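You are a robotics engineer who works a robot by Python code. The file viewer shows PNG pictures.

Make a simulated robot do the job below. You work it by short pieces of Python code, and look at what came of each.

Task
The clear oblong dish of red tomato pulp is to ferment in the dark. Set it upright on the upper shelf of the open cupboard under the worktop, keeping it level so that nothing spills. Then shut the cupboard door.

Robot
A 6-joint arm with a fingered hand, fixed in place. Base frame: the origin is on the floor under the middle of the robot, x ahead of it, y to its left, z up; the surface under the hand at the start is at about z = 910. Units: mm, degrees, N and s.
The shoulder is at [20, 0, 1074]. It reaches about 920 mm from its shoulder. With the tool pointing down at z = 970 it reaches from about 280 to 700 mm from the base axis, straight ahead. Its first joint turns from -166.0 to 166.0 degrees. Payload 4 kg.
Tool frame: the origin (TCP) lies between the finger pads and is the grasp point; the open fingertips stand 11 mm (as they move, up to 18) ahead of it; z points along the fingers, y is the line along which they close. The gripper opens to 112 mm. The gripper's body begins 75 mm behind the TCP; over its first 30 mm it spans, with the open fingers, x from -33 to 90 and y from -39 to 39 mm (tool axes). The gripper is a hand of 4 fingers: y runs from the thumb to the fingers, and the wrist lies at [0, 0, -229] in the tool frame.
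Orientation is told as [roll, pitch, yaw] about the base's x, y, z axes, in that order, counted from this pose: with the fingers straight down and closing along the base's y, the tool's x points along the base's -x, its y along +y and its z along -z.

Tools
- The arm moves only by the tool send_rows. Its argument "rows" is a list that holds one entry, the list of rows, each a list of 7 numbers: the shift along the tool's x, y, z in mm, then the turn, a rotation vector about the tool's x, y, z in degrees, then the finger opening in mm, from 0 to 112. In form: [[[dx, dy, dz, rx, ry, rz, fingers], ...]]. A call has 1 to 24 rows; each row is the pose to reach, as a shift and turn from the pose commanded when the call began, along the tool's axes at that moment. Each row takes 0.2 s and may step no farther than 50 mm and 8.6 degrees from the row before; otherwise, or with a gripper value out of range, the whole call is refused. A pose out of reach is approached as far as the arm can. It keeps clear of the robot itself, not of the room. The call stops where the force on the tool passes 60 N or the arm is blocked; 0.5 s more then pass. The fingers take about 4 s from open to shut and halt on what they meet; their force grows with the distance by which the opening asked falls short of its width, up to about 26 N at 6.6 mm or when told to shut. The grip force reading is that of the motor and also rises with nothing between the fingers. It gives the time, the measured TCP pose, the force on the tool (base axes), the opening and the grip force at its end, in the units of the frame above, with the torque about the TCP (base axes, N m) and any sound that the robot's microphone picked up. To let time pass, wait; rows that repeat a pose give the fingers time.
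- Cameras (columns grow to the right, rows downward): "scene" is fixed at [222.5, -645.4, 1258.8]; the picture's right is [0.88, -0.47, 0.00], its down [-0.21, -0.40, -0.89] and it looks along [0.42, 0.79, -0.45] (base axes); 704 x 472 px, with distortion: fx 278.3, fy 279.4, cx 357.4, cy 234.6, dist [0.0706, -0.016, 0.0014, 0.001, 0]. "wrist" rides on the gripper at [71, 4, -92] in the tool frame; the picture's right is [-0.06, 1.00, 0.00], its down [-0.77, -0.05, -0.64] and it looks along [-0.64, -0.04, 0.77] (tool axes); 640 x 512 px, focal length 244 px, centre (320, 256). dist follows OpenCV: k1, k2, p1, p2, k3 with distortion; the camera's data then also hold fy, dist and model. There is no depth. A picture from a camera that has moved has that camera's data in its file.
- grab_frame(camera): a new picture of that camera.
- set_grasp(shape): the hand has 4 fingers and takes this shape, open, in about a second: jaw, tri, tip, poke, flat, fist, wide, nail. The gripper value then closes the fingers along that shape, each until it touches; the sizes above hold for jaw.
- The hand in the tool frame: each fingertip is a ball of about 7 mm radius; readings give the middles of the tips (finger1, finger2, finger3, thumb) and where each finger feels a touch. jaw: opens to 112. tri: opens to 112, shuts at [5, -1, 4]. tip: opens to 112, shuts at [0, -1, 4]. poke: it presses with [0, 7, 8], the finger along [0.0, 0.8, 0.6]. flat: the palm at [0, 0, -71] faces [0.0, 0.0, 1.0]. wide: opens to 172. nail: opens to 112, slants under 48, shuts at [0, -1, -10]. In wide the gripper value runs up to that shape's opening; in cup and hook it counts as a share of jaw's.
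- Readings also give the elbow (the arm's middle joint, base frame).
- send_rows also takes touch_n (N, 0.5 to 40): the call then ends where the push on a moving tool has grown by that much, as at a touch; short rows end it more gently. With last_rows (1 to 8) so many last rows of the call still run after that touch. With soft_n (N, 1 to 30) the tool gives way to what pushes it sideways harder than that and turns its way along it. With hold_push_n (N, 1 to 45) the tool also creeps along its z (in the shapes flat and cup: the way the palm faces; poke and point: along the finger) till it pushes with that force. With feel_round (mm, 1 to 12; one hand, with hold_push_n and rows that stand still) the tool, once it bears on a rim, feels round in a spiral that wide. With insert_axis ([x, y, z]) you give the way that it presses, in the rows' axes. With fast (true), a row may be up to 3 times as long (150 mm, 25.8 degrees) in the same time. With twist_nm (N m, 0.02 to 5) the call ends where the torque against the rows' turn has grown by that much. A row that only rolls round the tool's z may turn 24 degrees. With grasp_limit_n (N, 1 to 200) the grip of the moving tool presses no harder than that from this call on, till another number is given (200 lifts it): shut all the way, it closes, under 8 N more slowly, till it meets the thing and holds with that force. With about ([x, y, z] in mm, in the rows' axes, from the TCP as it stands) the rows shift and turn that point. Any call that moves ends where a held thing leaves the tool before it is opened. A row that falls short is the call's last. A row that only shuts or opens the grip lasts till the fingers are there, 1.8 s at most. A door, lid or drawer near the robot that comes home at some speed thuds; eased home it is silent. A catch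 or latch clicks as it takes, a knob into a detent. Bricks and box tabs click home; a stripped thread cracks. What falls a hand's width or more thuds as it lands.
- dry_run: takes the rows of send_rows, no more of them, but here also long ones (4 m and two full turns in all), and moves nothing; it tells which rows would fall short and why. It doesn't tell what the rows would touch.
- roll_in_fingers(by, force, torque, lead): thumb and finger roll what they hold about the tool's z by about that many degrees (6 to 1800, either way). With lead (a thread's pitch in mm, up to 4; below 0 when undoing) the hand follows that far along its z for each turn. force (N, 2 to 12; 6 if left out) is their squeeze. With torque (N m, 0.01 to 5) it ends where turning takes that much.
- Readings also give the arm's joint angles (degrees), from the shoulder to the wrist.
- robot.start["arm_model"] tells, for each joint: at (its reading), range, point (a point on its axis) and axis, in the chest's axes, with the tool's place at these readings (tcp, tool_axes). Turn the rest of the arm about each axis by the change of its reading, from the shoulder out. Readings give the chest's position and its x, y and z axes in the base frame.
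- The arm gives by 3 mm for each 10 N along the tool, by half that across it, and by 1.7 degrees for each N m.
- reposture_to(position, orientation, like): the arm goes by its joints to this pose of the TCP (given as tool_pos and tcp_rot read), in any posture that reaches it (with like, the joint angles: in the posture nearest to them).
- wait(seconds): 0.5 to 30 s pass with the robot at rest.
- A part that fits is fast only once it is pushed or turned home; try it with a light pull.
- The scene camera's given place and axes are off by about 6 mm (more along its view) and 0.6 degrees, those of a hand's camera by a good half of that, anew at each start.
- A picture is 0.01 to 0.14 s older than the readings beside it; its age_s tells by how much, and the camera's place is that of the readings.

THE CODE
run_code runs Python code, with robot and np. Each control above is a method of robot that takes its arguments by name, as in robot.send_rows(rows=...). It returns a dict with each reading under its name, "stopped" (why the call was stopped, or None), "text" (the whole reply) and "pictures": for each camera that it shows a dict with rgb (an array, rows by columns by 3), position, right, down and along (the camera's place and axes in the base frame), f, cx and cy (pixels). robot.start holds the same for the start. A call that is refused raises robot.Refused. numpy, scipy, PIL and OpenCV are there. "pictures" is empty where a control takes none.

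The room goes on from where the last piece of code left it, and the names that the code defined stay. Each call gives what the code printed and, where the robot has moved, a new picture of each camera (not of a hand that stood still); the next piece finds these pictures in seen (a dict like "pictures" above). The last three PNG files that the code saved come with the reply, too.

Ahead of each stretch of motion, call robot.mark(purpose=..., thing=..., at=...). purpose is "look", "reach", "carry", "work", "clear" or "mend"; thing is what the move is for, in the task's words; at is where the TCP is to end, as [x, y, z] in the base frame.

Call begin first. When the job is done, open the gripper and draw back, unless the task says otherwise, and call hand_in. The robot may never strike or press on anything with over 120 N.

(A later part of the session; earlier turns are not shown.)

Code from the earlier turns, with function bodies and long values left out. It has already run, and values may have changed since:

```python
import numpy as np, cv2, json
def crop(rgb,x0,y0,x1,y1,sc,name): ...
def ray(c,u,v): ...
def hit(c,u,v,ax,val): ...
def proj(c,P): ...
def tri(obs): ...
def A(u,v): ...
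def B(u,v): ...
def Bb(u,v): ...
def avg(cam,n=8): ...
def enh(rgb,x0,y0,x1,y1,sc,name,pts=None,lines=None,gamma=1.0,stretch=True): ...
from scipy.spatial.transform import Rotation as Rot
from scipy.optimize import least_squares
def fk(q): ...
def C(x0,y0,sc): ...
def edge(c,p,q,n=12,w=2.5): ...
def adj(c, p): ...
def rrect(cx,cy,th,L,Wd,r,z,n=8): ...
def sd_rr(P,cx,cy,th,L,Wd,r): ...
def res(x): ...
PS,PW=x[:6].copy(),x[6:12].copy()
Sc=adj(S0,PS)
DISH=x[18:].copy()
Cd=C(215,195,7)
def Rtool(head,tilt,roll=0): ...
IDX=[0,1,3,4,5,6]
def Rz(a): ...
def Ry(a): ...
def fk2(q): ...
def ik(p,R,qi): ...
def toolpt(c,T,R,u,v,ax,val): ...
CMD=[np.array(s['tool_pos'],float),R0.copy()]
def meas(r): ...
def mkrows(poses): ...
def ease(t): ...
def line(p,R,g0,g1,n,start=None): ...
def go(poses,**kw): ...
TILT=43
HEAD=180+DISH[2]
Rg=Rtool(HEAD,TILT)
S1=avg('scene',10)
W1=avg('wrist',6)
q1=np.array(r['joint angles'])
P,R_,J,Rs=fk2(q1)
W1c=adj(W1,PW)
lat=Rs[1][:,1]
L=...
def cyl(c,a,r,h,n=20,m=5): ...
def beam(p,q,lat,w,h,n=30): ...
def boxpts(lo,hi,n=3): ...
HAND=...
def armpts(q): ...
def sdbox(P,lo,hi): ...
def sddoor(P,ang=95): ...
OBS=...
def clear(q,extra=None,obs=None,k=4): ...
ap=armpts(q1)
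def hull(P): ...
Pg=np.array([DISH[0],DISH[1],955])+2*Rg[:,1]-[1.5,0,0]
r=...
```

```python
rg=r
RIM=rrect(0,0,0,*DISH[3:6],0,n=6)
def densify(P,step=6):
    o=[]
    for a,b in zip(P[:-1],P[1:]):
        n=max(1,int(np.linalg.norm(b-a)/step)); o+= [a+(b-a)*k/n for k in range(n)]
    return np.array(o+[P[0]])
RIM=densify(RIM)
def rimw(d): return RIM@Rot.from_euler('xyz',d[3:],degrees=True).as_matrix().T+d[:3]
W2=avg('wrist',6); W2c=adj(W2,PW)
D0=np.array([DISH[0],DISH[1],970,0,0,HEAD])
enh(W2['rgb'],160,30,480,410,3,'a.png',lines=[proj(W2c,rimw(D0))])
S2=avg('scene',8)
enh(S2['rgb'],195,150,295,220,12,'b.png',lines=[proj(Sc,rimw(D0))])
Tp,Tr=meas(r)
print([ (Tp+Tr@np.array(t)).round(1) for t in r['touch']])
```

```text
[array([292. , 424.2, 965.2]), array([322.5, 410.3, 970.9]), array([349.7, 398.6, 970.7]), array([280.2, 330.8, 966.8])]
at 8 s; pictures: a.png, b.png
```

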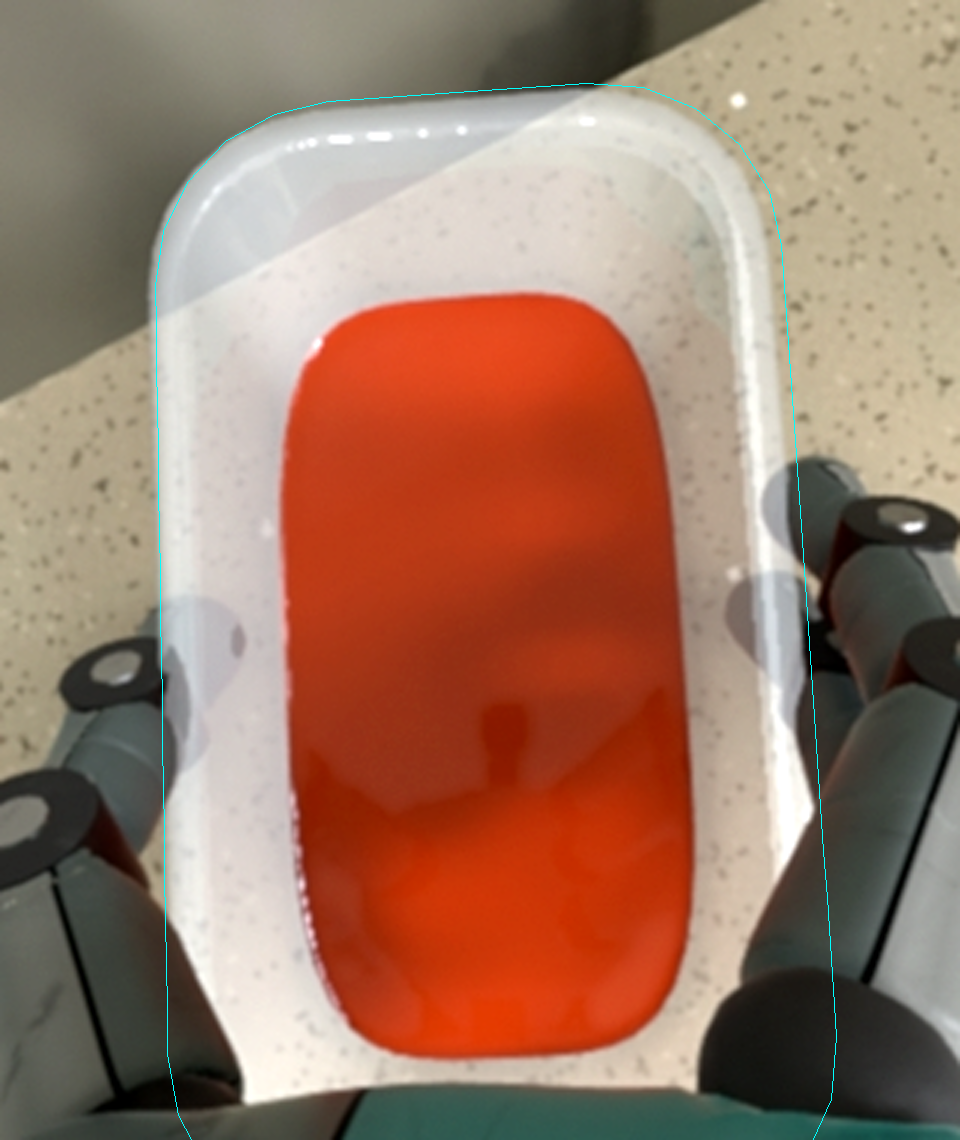

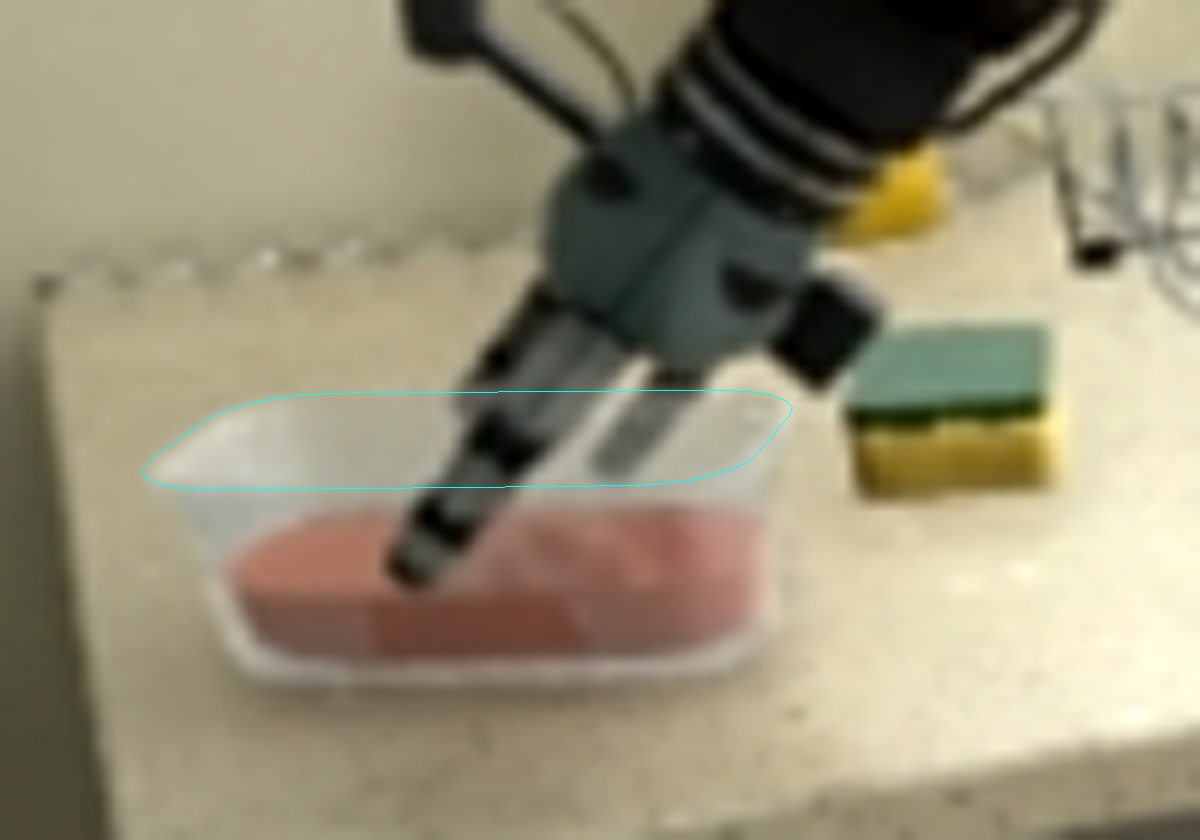

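```python
from scipy.interpolate import BSpline
DISH_T=(np.r_[rimw(D0),rrect(DISH[0],DISH[1],DISH[2],140,72,20,910)]-Pg)@Rg
def bs(ctrl,deg=3):
    ctrl=np.array(ctrl,float);n=len(ctrl);deg=min(deg,n-1)
    kn=np.r_[[0]*deg,np.linspace(0,1,n-deg+1),[1]*deg];return BSpline(kn,ctrl,deg)
def path(ctrl,n,ramp=0.3,wrot=2.0):
    f=bs(ctrl);u=np.linspace(0,1,600);X=f(u);w=np.array([1,1,1]+[wrot]*(X.shape[1]-3))
    sL=np.r_[0,np.cumsum(np.linalg.norm(np.diff(X,axis=0)*w,axis=1))]
    t=np.linspace(0,1,1000);v=ease(np.clip(t/ramp,0,1))*ease(np.clip((1-t)/ramp,0,1))+0.05;c=np.cumsum(v);c=(c-c[0])/(c[-1]-c[0])
    return f(np.interp(np.interp(np.arange(1,n+1)/n,t,c)*sL[-1],sL,u))
def check(poses,q,dish=True,obs=None,k=3):
    pp=None
    for p,R,g in poses:
        q,e=ik(p,R,q); print(p.round(),0 if pp is None else round(np.linalg.norm(p-pp)),q.round()[IDX],round(e,1),clear(q,p+DISH_T@R.T if dish else None,obs,k)); pp=p
    return q
Pl=Pg+[0,0,40]
ctrl=[[*Pl,HEAD],[330,270,1005,140],[420,110,1005,112],[455,80,900,100],[490,90,720,92],[505,150,660,90]]
X=path(ctrl,24); poses=[(x[:3],Rtool(x[3],TILT),70) for x in X]
q=check(poses,np.array(r['joint angles']))
X=path([[505,150,660,90],[520,230,610,90],[525,375,600,90]],10)
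q=check([(x[:3],Rtool(x[3],TILT),70) for x in X],q)
robot.mark(purpose='carry',thing='clear oblong dish of tomato pulp',at=[525,375,575])
r=go(line(Pl,Rg,70,70,6))
```

```text
[289. 373. 995.] 0 [-29.  45.  91. -66.  53.  16.] 0.0 [(40, 'dish', 'top'), (66, 'dish', 'rail'), (67, 'dish', 'left')]
[291. 368. 996.] 6 [-28.  45.  92. -65.  52.  15.] 0.0 [(41, 'dish', 'top'), (67, 'dish', 'left'), (67, 'dish', 'rail')]
[295. 357. 997.] 11 [-27.  44.  94. -64.  52.  14.] 0.0 [(42, 'dish', 'top'), (68, 'dish', 'rail'), (69, 'dish', 'left')]
[302. 340. 998.] 19 [-24.  42.  97. -62.  51.  12.] 0.0 [(43, 'dish', 'top'), (69, 'dish', 'rail'), (72, 'dish', 'left')]
[ 313.  316. 1000.] 26 [-20.  41. 100. -61.  51.   9.] 0.0 [(45, 'dish', 'top'), (71, 'dish', 'rail'), (78, 'dish', 'left')]
[ 326.  287. 1001.] 32 [-16.  39. 103. -59.  50.   7.] 0.0 [(46, 'dish', 'top'), (72, 'dish', 'rail'), (86, 'dish', 'left')]
[ 342.  255. 1002.] 36 [-11.  38. 106. -58.  49.   5.] 0.0 [(47, 'dish', 'top'), (73, 'dish', 'rail'), (97, 'dish', 'left')]
[ 359.  222. 1001.] 37 [ -5.  37. 107. -57.  49.   4.] 0.0 [(46, 'dish', 'top'), (72, 'dish', 'rail'), (111, 'dish', 'door')]
[376. 190. 998.] 37 [  0.  37. 108. -56.  48.   4.] 0.0 [(43, 'dish', 'top'), (69, 'dish', 'rail'), (116, 'upper', 'base')]
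[395. 159. 992.] 37 [  5.  38. 108. -56.  47.   3.] 0.0 [(37, 'dish', 'top'), (69, 'dish', 'rail'), (116, 'upper', 'base')]
[413. 130. 980.] 36 [ 10.  39. 108. -54.  46.   3.] 0.0 [(31, 'dish', 'top'), (76, 'dish', 'rail'), (115, 'upper', 'base')]
[430. 106. 958.] 36 [ 13.  42. 107. -52.  43.   2.] 0.0 [(42, 'dish', 'top'), (85, 'dish', 'rail'), (112, 'upper', 'base')]
[444.  93. 926.] 37 [ 14.  46. 107. -50.  39.  -0.] 0.0 [(53, 'dish', 'top'), (93, 'dish', 'rail'), (109, 'upper', 'base')]
[454.  88. 890.] 38 [ 15.  50. 107. -48.  34.  -2.] 0.0 [(49, 'dish', 'top'), (89, 'dish', 'rail'), (106, 'upper', 'base')]
[462.  87. 853.] 38 [ 15.  55. 105. -46.  30.  -3.] 0.0 [(53, 'dish', 'top'), (89, 'dish', 'rail'), (103, 'upper', 'base')]
[471.  88. 815.] 38 [ 15.  60. 104. -45.  27.  -4.] 0.0 [(73, 'dish', 'top'), (93, 'dish', 'rail'), (101, 'upper', 'base')]
[479.  93. 778.] 38 [ 14.  65. 101. -45.  23.  -4.] 0.0 [(98, 'upper', 'base'), (102, 'dish', 'top'), (107, 'dish', 'rail')]
[486. 101. 743.] 37 [ 13.  70.  98. -44.  20.  -3.] 0.0 [(97, 'upper', 'base'), (109, 'hand', 'top'), (127, 'dish', 'rail')]
[493. 113. 713.] 33 [ 12.  74.  94. -44.  18.  -2.] 0.0 [(95, 'upper', 'base'), (106, 'hand', 'top'), (136, 'hand', 'rail')]
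[498. 126. 690.] 27 [ 10.  77.  91. -44.  16.  -0.] 0.0 [(95, 'upper', 'base'), (108, 'hand', 'top'), (130, 'hand', 'rail')]
[501. 137. 674.] 19 [  9.  79.  89. -44.  14.   1.] 0.0 [(95, 'upper', 'base'), (110, 'hand', 'top'), (119, 'dish', 'shelf')]
[504. 145. 666.] 12 [  8.  81.  88. -44.  14.   2.] 0.0 [(94, 'upper', 'base'), (108, 'dish', 'shelf'), (110, 'hand', 'top')]
[505. 148. 662.] 6 [  7.  81.  87. -44.  13.   3.] 0.0 [(94, 'upper', 'base'), (103, 'dish', 'shelf'), (110, 'hand', 'top')]
[505. 150. 660.] 2 [  7.  82.  87. -44.  13.   3.] 0.0 [(94, 'upper', 'base'), (100, 'dish', 'shelf'), (111, 'hand', 'top')]
[506. 154. 658.] 0 [  7.  82.  86. -44.  13.   3.] 0.0 [(94, 'upper', 'base'), (96, 'dish', 'shelf'), (109, 'hand', 'top')]
[508. 169. 649.] 17 [  5.  83.  85. -44.  12.   5.] 0.0 [(82, 'dish', 'shelf'), (94, 'upper', 'base'), (104, 'hand', 'top')]
[512. 196. 637.] 30 [  2.  86.  81. -44.  11.   8.] 0.0 [(61, 'dish', 'shelf'), (92, 'upper', 'base'), (100, 'hand', 'top')]
[516. 227. 626.] 33 [ -2.  88.  78. -44.  10.  12.] 0.0 [(49, 'dish', 'shelf'), (85, 'dish', 'plate'), (87, 'upper', 'base')]
[519. 259. 617.] 33 [ -6.  89.  74. -43.   9.  16.] 0.0 [(40, 'dish', 'shelf'), (75, 'dish', 'plate'), (81, 'upper', 'base')]
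[521. 291. 610.] 33 [ -9.  91.  70. -43.   8.  20.] 0.0 [(33, 'dish', 'shelf'), (59, 'dish', 'plate'), (71, 'j6', 'top')]
[523. 324. 605.] 33 [-13.  93.  65. -42.   8.  24.] 0.0 [(28, 'dish', 'shelf'), (47, 'dish', 'plate'), (55, 'j6', 'top')]
[524. 354. 602.] 30 [-16.  94.  60. -42.   8.  29.] 0.0 [(25, 'dish', 'shelf'), (32, 'fore', 'top'), (37, 'j5', 'top')]
[525. 371. 600.] 17 [-18.  95.  57. -41.   9.  31.] 0.0 [(16, 'fore', 'top'), (23, 'dish', 'shelf'), (23, 'j5', 'top')]
[525. 375. 600.] 4 [-18.  96.  57. -41.   9.  32.] 0.0 [(12, 'fore', 'top'), (21, 'j5', 'top'), (23, 'dish', 'shelf')]
t: 9.3
tool_pos: [289.0, 374.2, 994.5]
tcp_rot: [0.0, 43.1, -25.0]
contact_force: [0.1, 0.3, -2.5]
torque: [-0.02, 0.0, 0.02]
opening: 95.6
gripper_force: 18.8
shape: wide
fingertips: [[19.3, 50.7, 4.8], [0.3, 49.8, 5.2], [-18.9, 68.1, 0.2], [0.2, -43.9, 4.0]]
touch: [[18.9, 46.7, 5.0], [-0.6, 47.6, -20.3], [-23.2, 48.4, -40.0], [1.6, -42.8, -13.8]]
joint angles: [-29.0, 45.7, 0.0, 90.0, -66.4, 52.9, 16.5]
elbow: [287.0, 146.2, 1319.6]
joints allow a turn about the tool's z of: [150.0, -180.0]
chest position: [0.1, 0.0, 1074.6]
chest axes: [[1.0, 0.0, 0.0], [0.0, 1.0, 0.0], [0.0, 0.0, 1.0]]
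err [ 1.3 -1.  -0.5] [ 0.   0.1 -0.1]
at 9 s; pictures: scene, wrist
```

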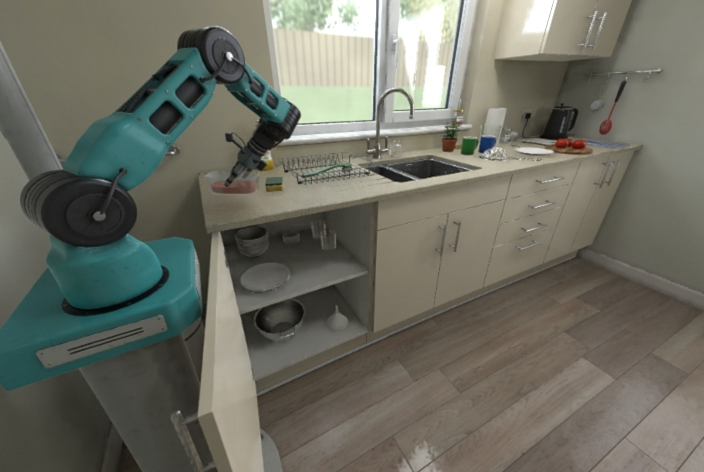

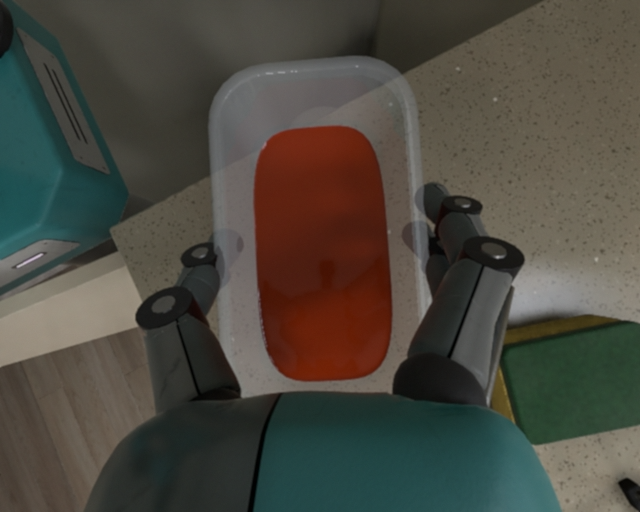

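```python
def rimfit(Wimg,d0,name=None):
    c=adj(Wimg,PW); d=np.array(d0,float)
    segs=[((209,120),(212,170),4),((212,185),(213,225),4),((213,100),(222,86),2),((230,78),(246,69),3),((262,63),(345,56),6),((362,57),(380,61),2),((392,67),(404,78),2),((412,92),(416,104),2),((418,115),(423,175),6)]
    pts=np.concatenate([edge(Wimg,a,b,n,w=4) for a,b,n in segs])
    def f(d):
        Rd=Rot.from_euler('xyz',d[3:],degrees=True).as_matrix()
        P=np.array([toolpt(c,d[:3],Rd,*p,2,0) for p in pts]); return sd_rr(P,0,0,0,*DISH[3:6])
    o=least_squares(f,d,loss='soft_l1',f_scale=.3)
    if name: enh(Wimg['rgb'],160,30,480,410,3,name,pts=pts,lines=[proj(c,rimw(o.x))])
    return o.x,np.abs(o.fun).mean()
W3=avg('wrist',6);S3=avg('scene',8)
print(rimfit(W2,D0)); D3,e=rimfit(W3,D0+[0,0,40,0,0,0],'a.png');print(D3,e)
Tp,Tr=meas(r);print([ (Tp+Tr@np.array(t)).round(1) for t in r['touch']])
enh(S3['rgb'],190,140,290,210,12,'b.png',lines=[proj(Sc,rimw(D0+[0,0,40,0,0,0]))])
```

```text
(array([288.3, 373.1, 968. ,   0.5,  -0.6, 156.4]), np.float64(0.10776401628378543))
[ 288.6  373.5 1008.8    0.4   -2.7  156.4] 0.07677318344529795
[array([ 293.1,  423.8, 1003.8]), array([ 322.1,  411.3, 1008.9]), array([ 349.6,  399.4, 1007.9]), array([ 278.4,  331.9, 1005.7])]
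at 9 s; pictures: a.png, b.png
```

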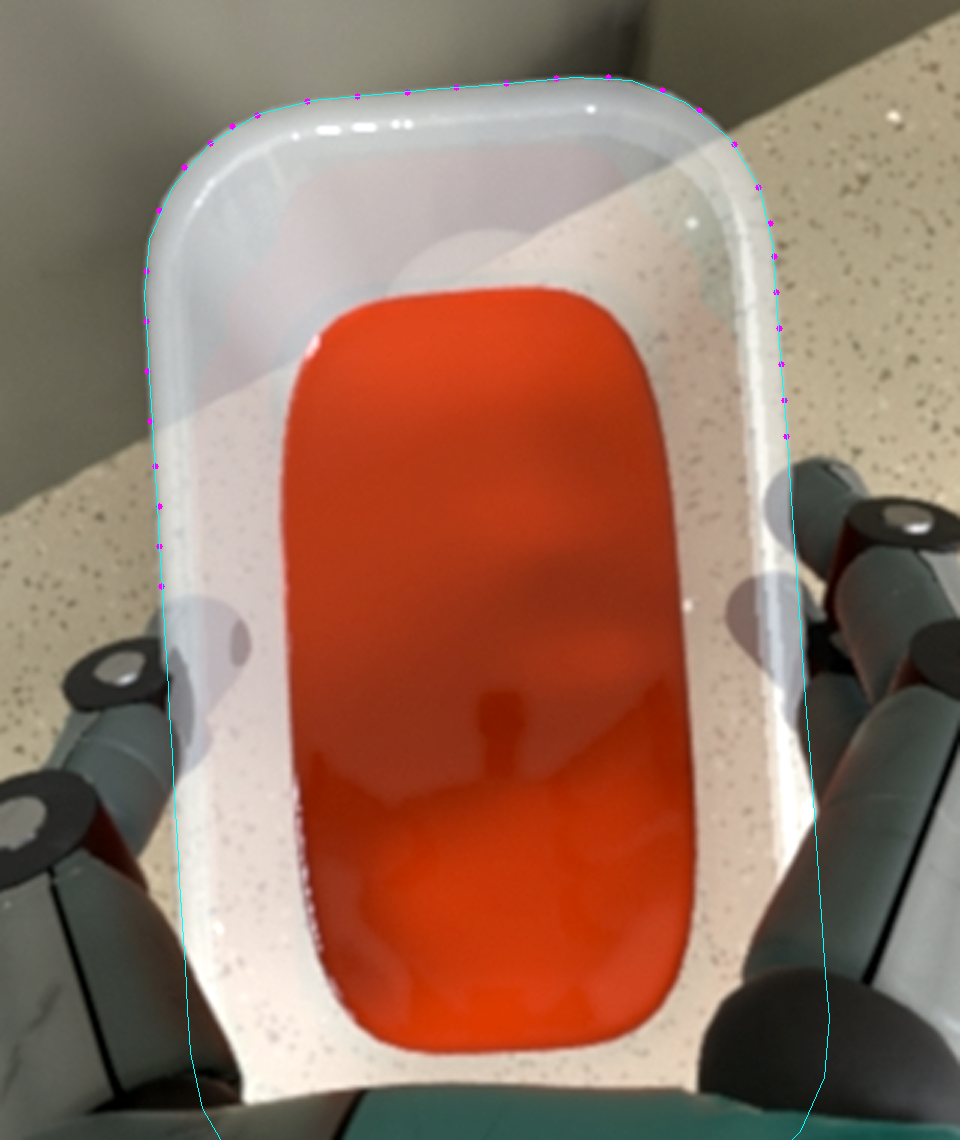

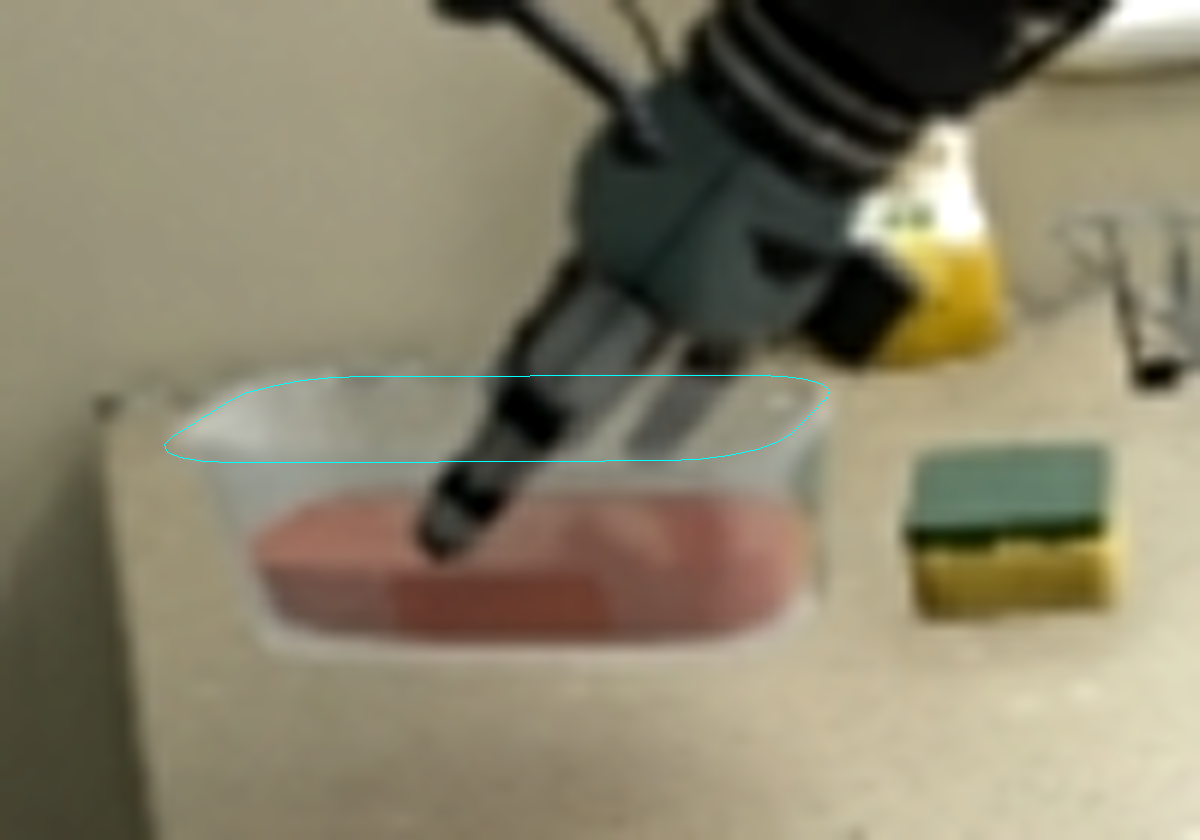

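```python
ctrl=[[*Pl,HEAD,43],[330,270,1005,140,41],[420,100,1008,112,41],[455,75,900,100,41],[492,85,715,94,41],[510,165,650,93,41]]
X=path(ctrl,24); poses=[(x[:3],Rtool(x[3],x[4]),70) for x in X]
d=robot.dry_run(rows=[mkrows(poses)])['text'];print(d)
if d.startswith('every row'): r=go(poses)
```

```text
every row is in reach
fingertips at the last pose, as now bent (base frame): [[561.0, 185.0, 659.0], [560.0, 171.0, 646.0], [579.0, 154.0, 638.0], [466.0, 165.0, 647.0]]
t: 14.5
tool_pos: [511.6, 165.5, 649.9]
tcp_rot: [0.2, 40.9, -86.7]
contact_force: [0.2, -0.2, -2.7]
torque: [0.0, -0.01, 0.02]
opening: 91.2
gripper_force: 17.9
shape: wide
fingertips: [[19.3, 50.7, 4.8], [-0.8, 48.1, 3.8], [-19.3, 63.7, 2.1], [0.2, -43.9, 4.0]]
touch: [[19.3, 47.2, 5.5], [-0.7, 48.2, -19.6], [-23.0, 47.4, -38.8], [1.0, -43.7, -14.0]]
joint angles: [4.3, 82.9, 0.0, 82.7, -42.4, 15.6, 4.0]
elbow: [408.5, -28.0, 1086.5]
joints allow a turn about the tool's z of: [160.0, -170.0]
chest position: [0.1, 0.0, 1074.6]
chest axes: [[1.0, 0.0, 0.0], [0.0, 1.0, 0.0], [0.0, 0.0, 1.0]]
err [ 1.6  0.5 -0.1] [-0.1 -0.2  0.2]
at 15 s; pictures: scene, wrist
```

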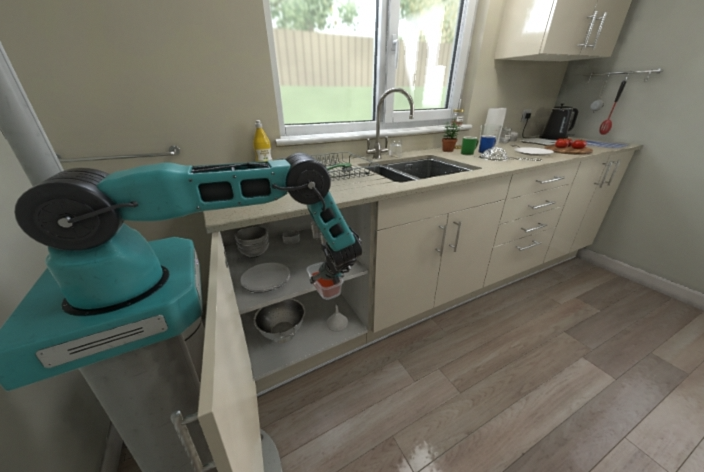

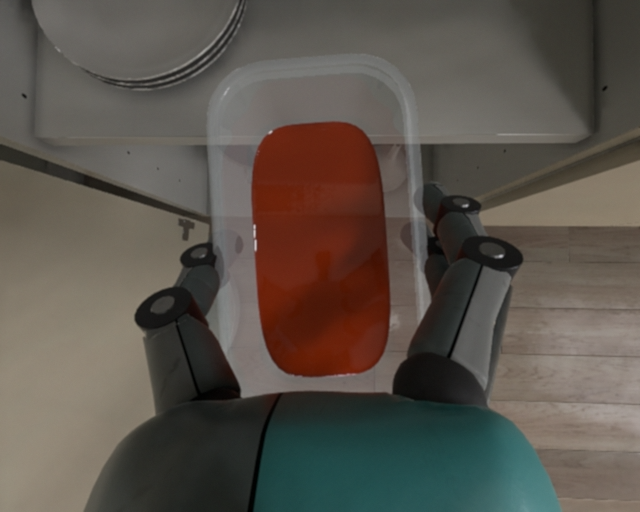

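```python
W4=avg('wrist',8);S4=avg('scene',8);W4c=adj(W4,PW);r4=r
D4,e=rimfit(W4,[510,165,664,0,0,94]);print(D4,e)
Tp,Tr=meas(r);print([ (Tp+Tr@np.array(t)).round(1) for t in r['touch']])
enh(W4['rgb'],0,0,640,260,2,'a.png',gamma=0.7)
print('shelf R',tri([(Sc,*Cd(1068,524)),(W4c,593,133)]))
for z in (520,530,540): print(z,hit(W4c,593,133,2,z),hit(W4c,34,136,2,z),hit(Sc,*Cd(1068,524),2,z))
for z in (550,565):
    pl=np.array([hit(W4c,*p,2,z) for p in [(32,0),(45,35),(80,66),(135,80),(190,60),(222,32),(239,0)]])
    pl2=np.array([hit(Sc,*Cd(*p),2,z) for p in [(180,592),(215,525),(300,485),(400,472),(485,490),(527,550)]])
    for P in (pl,pl2): print('plate',z,least_squares(lambda p:np.linalg.norm(P[:,:2]-p[:2],axis=1)-p[2],[350,450,100]).x)
def armpts(q):
    P,R_,(sh,el,p5,p6),(R2,R3,R4,R5)=fk2(q);lat=R2[:,1]
    return dict(upper=beam(sh,el,lat,45,52),elbow=cyl(el,lat,48,60),fore=beam(el,p5,lat,32,36),j5=cyl(p5,R3[:,0],38,45),j6=cyl(p6,R4[:,1],40,48),hand=P+HAND@R_.T)
ap=armpts(np.array(r['joint angles']))
enh(S4['rgb'],260,135,400,315,6,'b.png',lines=[hull(proj(Sc,ap[k])) for k in ('elbow','fore','j5','j6')],gamma=0.6)
ap=armpts(q1)
enh(S1['rgb'],170,20,330,190,6,'c.png',lines=[hull(proj(Sc,ap[k])) for k in ('elbow','fore','j5','j6')],gamma=0.6)
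```

```text
[509.8 165.1 664.6   0.7   0.6  94.7] 0.12775549077017437
[array([557.7, 186.3, 658.5]), array([560.4, 154.8, 664.4]), array([561.3, 125.4, 664.3]), array([468.4, 154.7, 661. ])]
shelf R (array([767. , 284.1, 527.1]), [np.float64(1.3232949242998888), np.float64(1.3232949242997973)])
520 [772.5 287.  520. ] [197.8 287.4 520. ] [773.9 294.7 520. ]
530 [762.1 281.7 530. ] [210.6 282.1 530. ] [766.3 282.  530. ]
540 [751.6 276.5 540. ] [223.4 276.9 540. ] [758.8 269.3 540. ]
plate 550 [329.1 428.2 103.9]
plate 550 [340.7 433.8 102.5]
plate 565 [341.9 409.5  96.7]
plate 565 [338.1 411.1 100.4]
at 15 s; pictures: a.png, b.png, c.png
```

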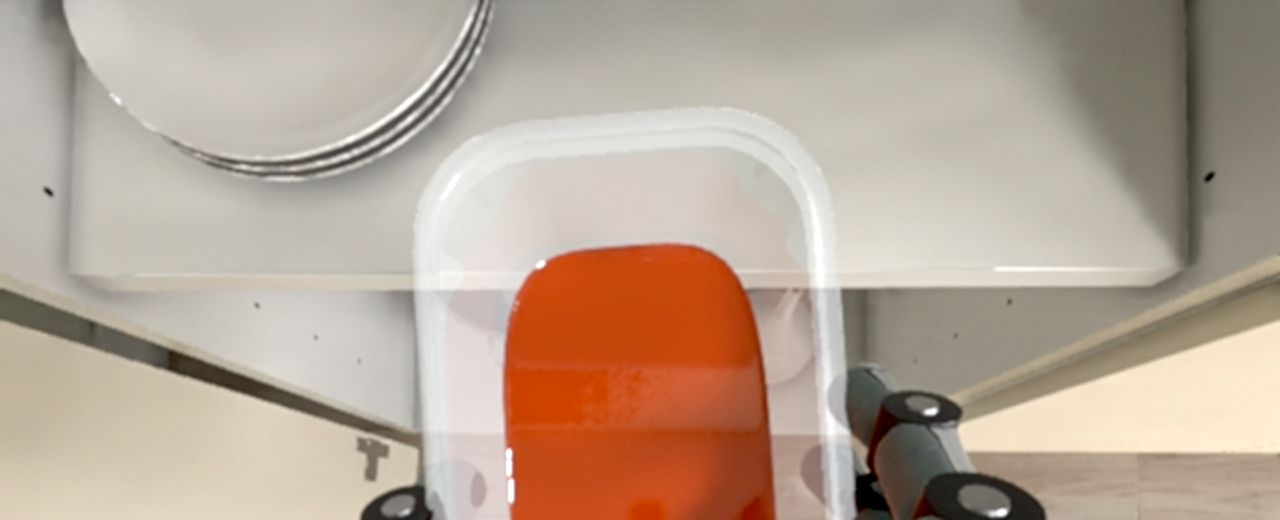

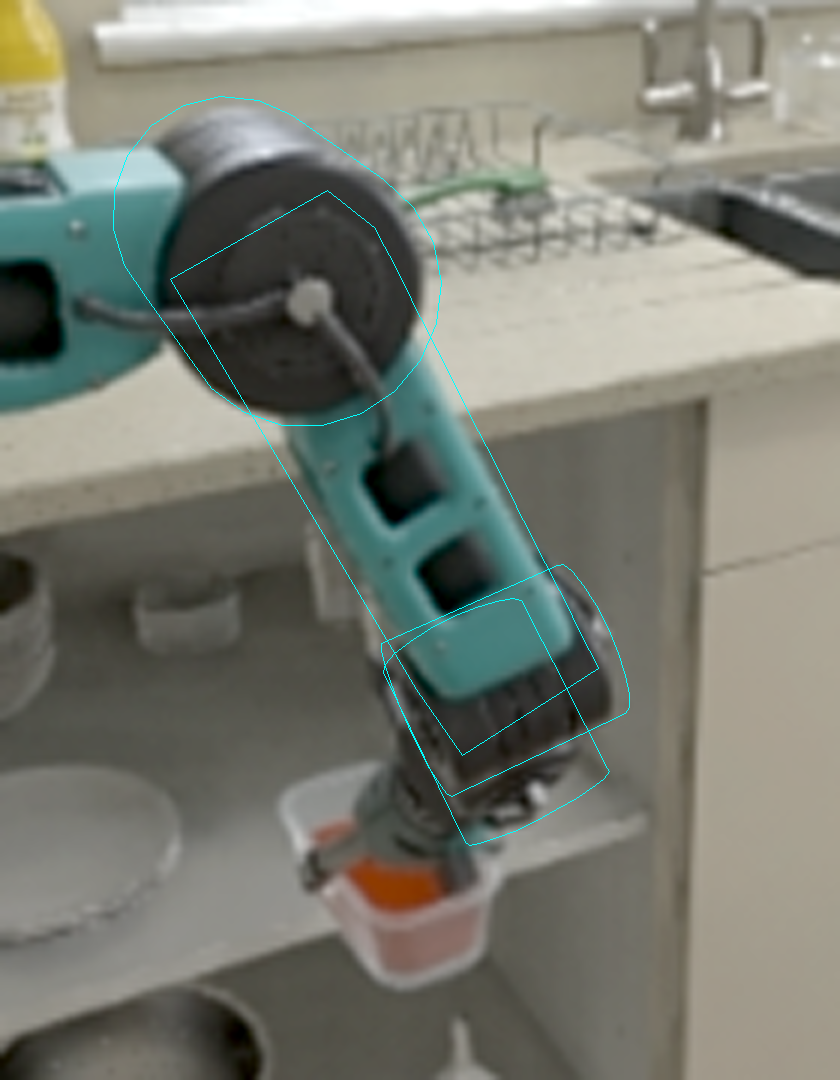

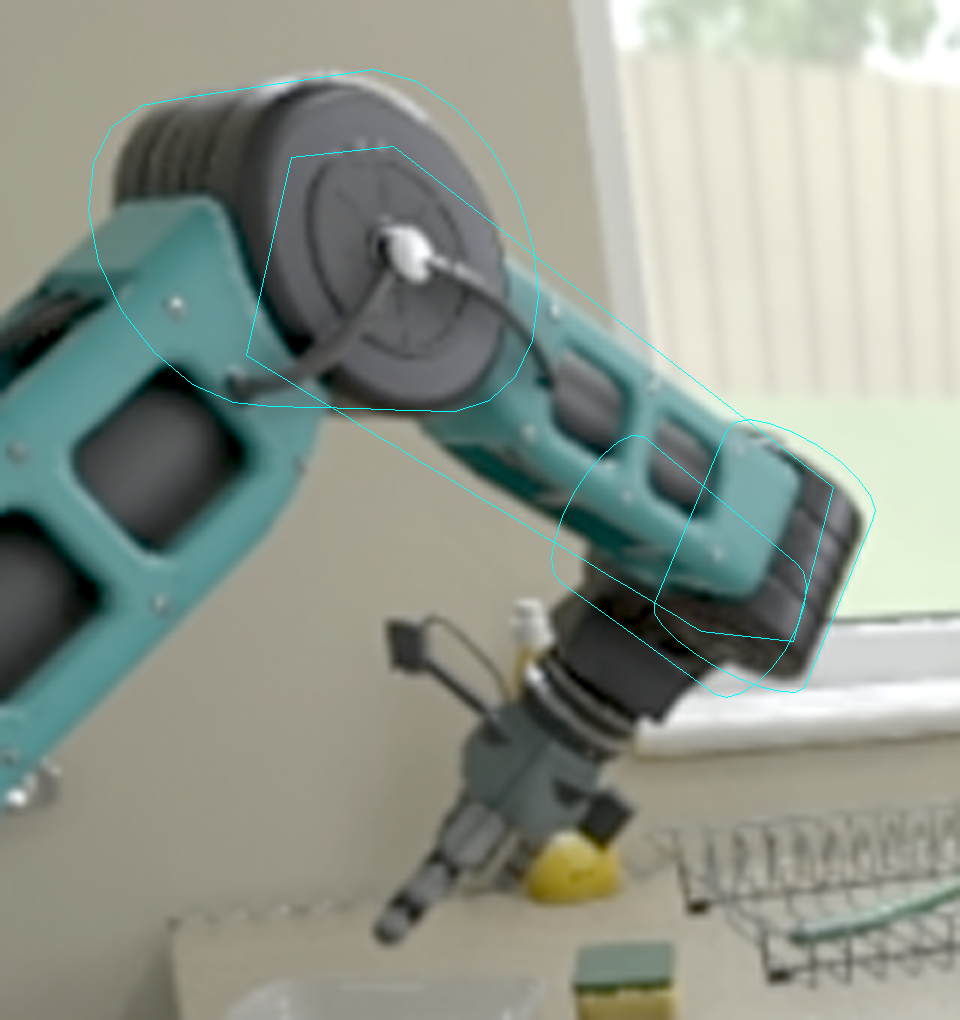

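```python
OBS['plate']=lambda P:np.maximum(np.linalg.norm(P[:,:2]-[340,412],axis=1)-102,P[:,2]-568)
OBS['shelf']=lambda P:sdbox(P,[200,282,508],[770,800,528])
ctrl=[[510,165,650,93,41],[525,225,605,91,42],[538,330,596,89,42],[540,378,588,89,42]]
X=path(ctrl,13,ramp=0.45); poses=[(x[:3],Rtool(x[3],x[4]),70) for x in X]
Rp=poses[-1][1]
q=check(poses+[(np.array([540,378,566.]),Rp,70)],np.array(r['joint angles']),k=4)
d=robot.dry_run(rows=[mkrows(poses+[(np.array([540,378,562.]),Rp,70)])])['text'];print(d)
robot.mark(purpose='carry',thing='clear oblong dish of tomato pulp',at=[540,378,572])
if d.startswith('every row'): r=go(poses)
```

```text
[510. 167. 649.] 0 [  4.  83.  83. -42.  15.   4.] 0.0 [(87, 'dish', 'shelf'), (101, 'hand', 'top'), (110, 'upper', 'base'), (113, 'hand', 'rail')]
[512. 172. 645.] 6 [  4.  84.  82. -43.  15.   5.] 0.0 [(82, 'dish', 'shelf'), (101, 'hand', 'top'), (110, 'upper', 'base'), (111, 'dish', 'plate')]
[514. 182. 639.] 13 [  2.  85.  80. -43.  14.   6.] 0.0 [(71, 'dish', 'shelf'), (101, 'hand', 'top'), (105, 'dish', 'plate'), (109, 'hand', 'rail')]
[518. 200. 630.] 20 [  0.  86.  78. -43.  13.   9.] 0.0 [(57, 'dish', 'shelf'), (95, 'dish', 'plate'), (102, 'hand', 'rail'), (102, 'hand', 'top')]
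[522. 224. 620.] 27 [ -2.  88.  74. -43.  12.  12.] 0.0 [(45, 'dish', 'shelf'), (81, 'dish', 'plate'), (96, 'hand', 'rail'), (100, 'upper', 'base')]
[527. 253. 611.] 30 [ -5.  90.  71. -43.  11.  16.] 0.0 [(36, 'dish', 'shelf'), (69, 'dish', 'plate'), (94, 'hand', 'rail'), (94, 'upper', 'base')]
[531. 282. 604.] 30 [ -9.  92.  66. -42.  10.  21.] 0.0 [(29, 'dish', 'shelf'), (59, 'dish', 'plate'), (83, 'j6', 'top'), (88, 'upper', 'base')]
[534. 311. 598.] 30 [-12.  94.  62. -42.  10.  25.] 0.0 [(24, 'dish', 'shelf'), (52, 'dish', 'plate'), (69, 'j6', 'top'), (74, 'j6', 'rail')]
[537. 338. 594.] 27 [-14.  96.  57. -41.  11.  29.] 0.0 [(20, 'dish', 'shelf'), (51, 'dish', 'plate'), (59, 'j6', 'rail'), (60, 'fore', 'top')]
[539. 357. 591.] 20 [-16.  97.  53. -41.  11.  32.] 0.0 [(17, 'dish', 'shelf'), (43, 'fore', 'top'), (45, 'j5', 'top'), (50, 'j6', 'rail')]
[540. 370. 589.] 13 [-18.  98.  50. -40.  12.  34.] 0.0 [(15, 'dish', 'shelf'), (33, 'fore', 'top'), (39, 'j5', 'top'), (46, 'j6', 'rail')]
[540. 376. 588.] 6 [-18.  99.  49. -40.  12.  35.] 0.0 [(14, 'dish', 'shelf'), (28, 'fore', 'top'), (36, 'j5', 'top'), (45, 'elbow', 'top')]
[540. 378. 588.] 2 [-18.  99.  48. -40.  12.  36.] 0.0 [(14, 'dish', 'shelf'), (27, 'fore', 'top'), (35, 'j5', 'top'), (43, 'elbow', 'top')]
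[540. 378. 566.] 22 [-18. 104.  41. -41.  14.  37.] 0.0 [(-8, 'dish', 'shelf'), (35, 'elbow', 'top'), (36, 'fore', 'top'), (46, 'upper', 'base')]
every row is in reach
fingertips at the last pose, as now bent (base frame): [[592.0, 394.0, 571.0], [589.0, 380.0, 559.0], [605.0, 364.0, 548.0], [496.0, 381.0, 559.0]]
t: 17.4
tool_pos: [540.6, 378.1, 589.8]
tcp_rot: [0.1, 41.7, -90.6]
contact_force: [-0.5, 0.2, -2.1]
torque: [-0.02, -0.01, 0.0]
opening: 95.1
gripper_force: 18.1
shape: wide
fingertips: [[19.3, 50.7, 4.8], [-0.1, 49.8, 4.8], [-18.9, 68.1, 1.0], [0.2, -43.9, 4.0]]
touch: [[19.2, 47.7, 5.7], [-0.5, 48.4, -20.3], [-22.8, 48.3, -38.6], [0.9, -42.5, -14.8]]
joint angles: [-18.5, 98.8, 0.0, 48.5, -40.0, 12.5, 35.5]
elbow: [378.7, 118.7, 978.8]
joints allow a turn about the tool's z of: [130.0, -200.0]
chest position: [0.1, 0.1, 1074.6]
chest axes: [[1.0, 0.0, 0.0], [0.0, 1.0, -0.0001], [0.0, 0.0001, 1.0]]
err [0.6 0.1 1.8] [-0.3 -0.1  0.3]
at 17 s; pictures: scene, wrist
```

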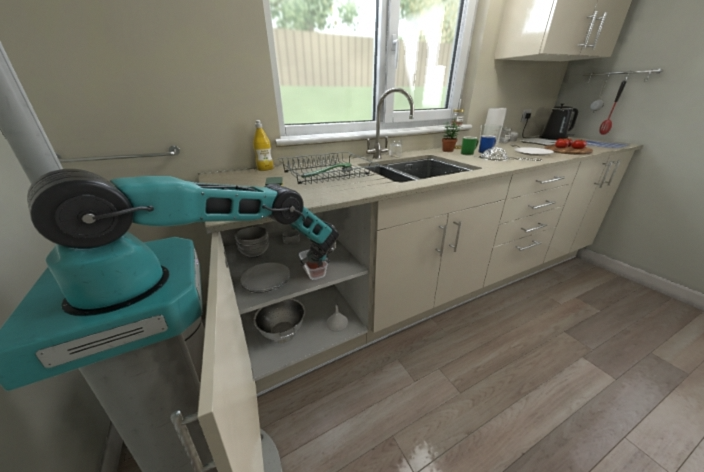

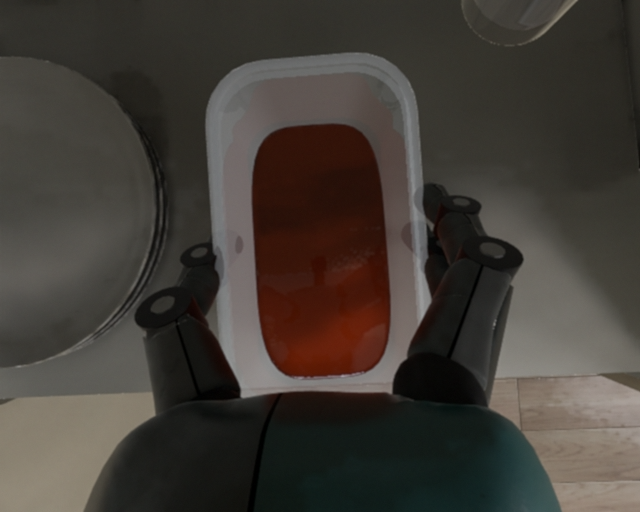

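```python
W5=avg('wrist',8);W5c=adj(W5,PW)
D5,e=rimfit(W5,[540,378,604,0,0,91]);print(D5,e)
print('edge',hit(W5c,560,376,2,527),hit(W5c,60,396,2,527),'plate',hit(W5c,157,200,2,563),'glass',hit(W5c,500,45,2,527))
if abs(D5[3])<3 and abs(D5[4]+.6)<3:
    poses=[(np.array([540,min(382,378+(588-z)*.6),z]),Rp,70) for z in (584,580,577,575,573,571,569,567,565,563)]
    r=go(poses,touch_n=3)
```

```text
[538.  377.5 605.1   0.3  -0.9  90.6] 0.14383153985311267
edge [699.1 282.  527. ] [333.4 280.9 527. ] plate [439.1 414.1 563. ] glass [677.3 524.1 527. ]
t: 19.4
tool_pos: [540.7, 383.3, 573.1]
tcp_rot: [0.2, 41.7, -90.6]
contact_force: [-0.4, -0.2, -1.4]
torque: [-0.07, -0.08, 0.04]
opening: 91.9
gripper_force: 18.3
shape: wide
fingertips: [[19.3, 50.7, 4.8], [-0.1, 49.8, 4.8], [-19.2, 64.6, 1.3], [0.2, -43.9, 4.0]]
touch: [[19.1, 47.6, 5.2], [-0.3, 48.8, -19.8], [-22.7, 47.5, -40.4], [1.1, -43.0, -14.2]]
joint angles: [-18.9, 102.4, 0.0, 42.4, -40.1, 14.1, 37.3]
elbow: [374.6, 117.0, 953.6]
joints allow a turn about the tool's z of: [130.0, -210.0]
chest position: [0.1, 0.0, 1074.6]
chest axes: [[1.0, 0.0, 0.0], [0.0, 1.0, 0.0], [0.0, 0.0, 1.0]]
stopped in row 7: the force on the tool changed by as much as was asked; the commanded pose now lies on the row's line, as far along as the tool got
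err [ 0.7  1.3 10.1] [-0.3 -0.1  0.3]
at 19 s; pictures: scene, wrist
```

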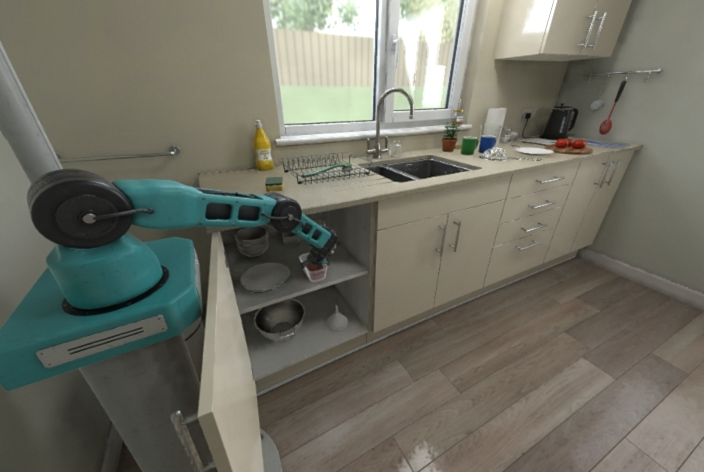

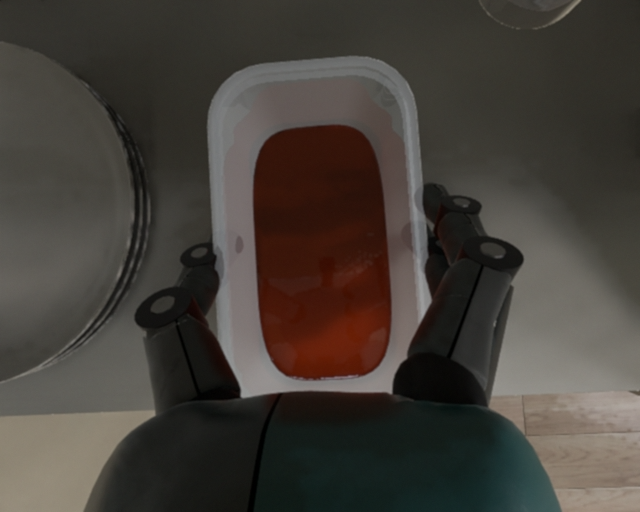

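```python
CMD[0],CMD[1]=np.array([540,382,573.]),Rp
ctrl=[[542,382,573,89,42],[544,340,620,89,42],[530,250,650,88,42],[505,130,700,85,42]]
X=path(ctrl,11,ramp=0.45); poses=[(x[:3],Rtool(x[3],x[4]),g) for x,g in zip(X,[142]*6+[136,130,124,118,112])]
q=check(poses,np.array(r['joint angles']),dish=False,k=3)
robot.mark(purpose='clear',thing='clear oblong dish of tomato pulp',at=[505,130,700])
r=go([(CMD[0],Rp,142)])
if r['opening']>135: r=go(poses)
```

```text
[542. 380. 576.] 0 [-18. 102.  43. -41.  14.  37.] 0.0 [(31, 'fore', 'top'), (36, 'elbow', 'top'), (46, 'j5', 'top')]
[542. 371. 584.] 12 [-18. 100.  47. -41.  13.  35.] 0.0 [(34, 'fore', 'top'), (43, 'j5', 'top'), (45, 'elbow', 'top')]
[541. 352. 599.] 24 [-16.  96.  55. -41.  11.  32.] 0.0 [(45, 'j5', 'top'), (46, 'fore', 'top'), (46, 'j6', 'rail')]
[538. 321. 618.] 37 [-13.  91.  64. -41.   9.  27.] 0.0 [(47, 'j6', 'top'), (55, 'j6', 'rail'), (65, 'j5', 'top')]
[533. 281. 637.] 44 [ -9.  87.  73. -42.   8.  21.] 0.0 [(61, 'j6', 'top'), (65, 'hand', 'rail'), (75, 'hand', 'top')]
[526. 240. 655.] 46 [ -4.  83.  81. -42.   8.  16.] 0.0 [(58, 'hand', 'rail'), (71, 'hand', 'top'), (86, 'j6', 'top')]
[519. 199. 672.] 44 [  1.  80.  87. -42.   8.  11.] 0.0 [(65, 'hand', 'top'), (75, 'hand', 'rail'), (110, 'upper', 'base')]
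[512. 166. 685.] 37 [  5.  77.  91. -43.   9.   7.] 0.0 [(79, 'hand', 'top'), (93, 'hand', 'rail'), (111, 'upper', 'base')]
[508. 144. 694.] 24 [  7.  76.  94. -43.   9.   5.] 0.0 [(89, 'hand', 'top'), (108, 'hand', 'rail'), (111, 'upper', 'base')]
[506. 133. 699.] 11 [  9.  75.  95. -43.  10.   4.] 0.0 [(94, 'hand', 'top'), (111, 'upper', 'base'), (117, 'hand', 'rail')]
[505. 130. 700.] 4 [  9.  75.  95. -43.  10.   4.] 0.0 [(95, 'hand', 'top'), (111, 'upper', 'base'), (120, 'hand', 'rail')]
t: 21.5
tool_pos: [540.7, 383.3, 573.1]
tcp_rot: [0.2, 41.7, -90.7]
contact_force: [0.3, -0.3, -0.7]
mean force: [-0.23, -0.11, -0.33]
torque: [0.0, 0.0, 0.0]
opening: 143.3
gripper_force: 0.0
shape: wide
fingertips: [[19.2, 77.1, -4.8], [0.6, 78.2, -5.1], [-18.7, 80.5, -7.4], [0.0, -78.9, -7.3]]
joint angles: [-18.9, 102.5, 0.0, 42.3, -40.2, 14.2, 37.4]
elbow: [374.6, 117.0, 953.6]
joints allow a turn about the tool's z of: [130.0, -210.0]
chest position: [0.1, 0.0, 1074.6]
chest axes: [[1.0, 0.0, 0.0], [0.0, 1.0, 0.0], [0.0, 0.0, 1.0]]
err [0.7 1.3 0.1] [-0.3 -0.1  0.2]
t: 24.2
tool_pos: [505.4, 128.5, 699.9]
tcp_rot: [-0.1, 42.1, -94.8]
contact_force: [-0.6, 0.3, -0.1]
torque: [-0.02, 0.01, 0.01]
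opening: 116.0
gripper_force: 0.0
shape: wide
fingertips: [[18.8, 64.9, 3.1], [0.0, 64.9, 3.0], [-19.1, 62.7, 4.1], [0.2, -64.5, 2.0]]
joint angles: [9.3, 74.9, 0.0, 95.0, -42.8, 10.5, 3.5]
elbow: [398.5, -63.3, 1137.2]
joints allow a turn about the tool's z of: [160.0, -170.0]
chest position: [0.1, 0.0, 1074.6]
chest axes: [[1.0, 0.0, 0.0], [0.0, 1.0, 0.0], [0.0, 0.0, 1.0]]
err [ 0.4 -1.5 -0.1] [0.1 0.1 0.3]
at 24 s; pictures: scene, wrist
```

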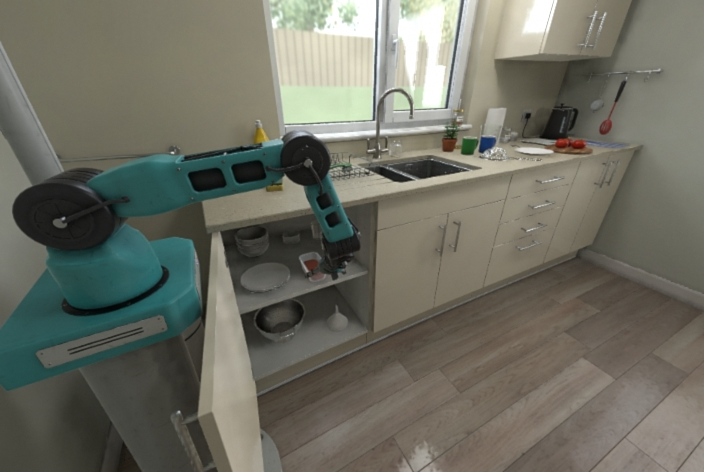

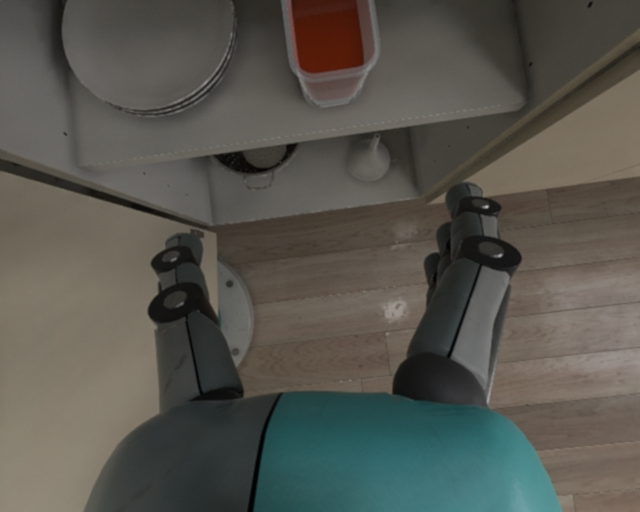

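```python
W6=avg('wrist',8);W6c=adj(W6,PW);S6=avg('scene',8)
print('dish base near',hit(W6c,330,106,2,527),'rim near',hit(W6c,332,80,2,587))
for n,uv in dict(outer=A(192,1106),inner=A(248,1088),o2=A(248,373),i2=A(277,369)).items(): print(n,hit(Sc,*uv,2,881))
print('next door', tri([(Sc,*Cd(1113,960)),(W6c,429,203)]))
print('base',[hit(adj(W1,PW),*p,2,910) for p in [(98,152),(85,175)]],[hit(Sc,*A(*p),2,910) for p in [(165,400),(165,585),(100,635),(0,672)]])
H=np.array([193,240,0.])
def dfr(phi): return Rz(-phi)   # x along door, y toward inner side
for off in (0,-30,-36):
    print(off,[ (n,toolpt(Sc,H,dfr(95),*A(*p),1,off)) for n,p in dict(top=(103,1097),post=(135,1122),post2=(215,1312)).items()])
enh(S6['rgb'],130,370,270,472,8,'a.png',gamma=0.7)
enh(S6['rgb'],215,195,395,345,6,'b.png',gamma=0.7)
```

```text
dish base near [532.2 311.5 527. ] rim near [532.2 296.8 587. ]
outer [ 142.5 -344.6  881. ]
inner [ 158.4 -347.4  881. ]
o2 [190.9 225.3 881. ]
i2 [210.  222.6 881. ]
next door (array([794. , 253.2, 155.6]), [np.float64(0.7007384442666627), np.float64(0.7007384442665239)])
base [array([114.9, 202.7, 910. ]), array([130.3, 181. , 910. ])] [array([143.8, 141. , 910. ]), array([141.7, -79.7, 910. ]), array([ 115.6, -107.8,  910. ]), array([  78.7, -115.3,  910. ])]
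0 [('top', array([633.5,   0. , 957.8])), ('post', array([623.2,   0. , 930.9])), ('post2', array([622.6,   0. , 833.6]))]
-30 [('top', array([560.8, -30. , 867.7])), ('post', array([547.5, -30. , 832.8])), ('post2', array([546.6, -30. , 706.6]))]
-36 [('top', array([546.3, -36. , 849.7])), ('post', array([532.3, -36. , 813.2])), ('post2', array([531.5, -36. , 681.1]))]
at 24 s; pictures: a.png, b.png
```

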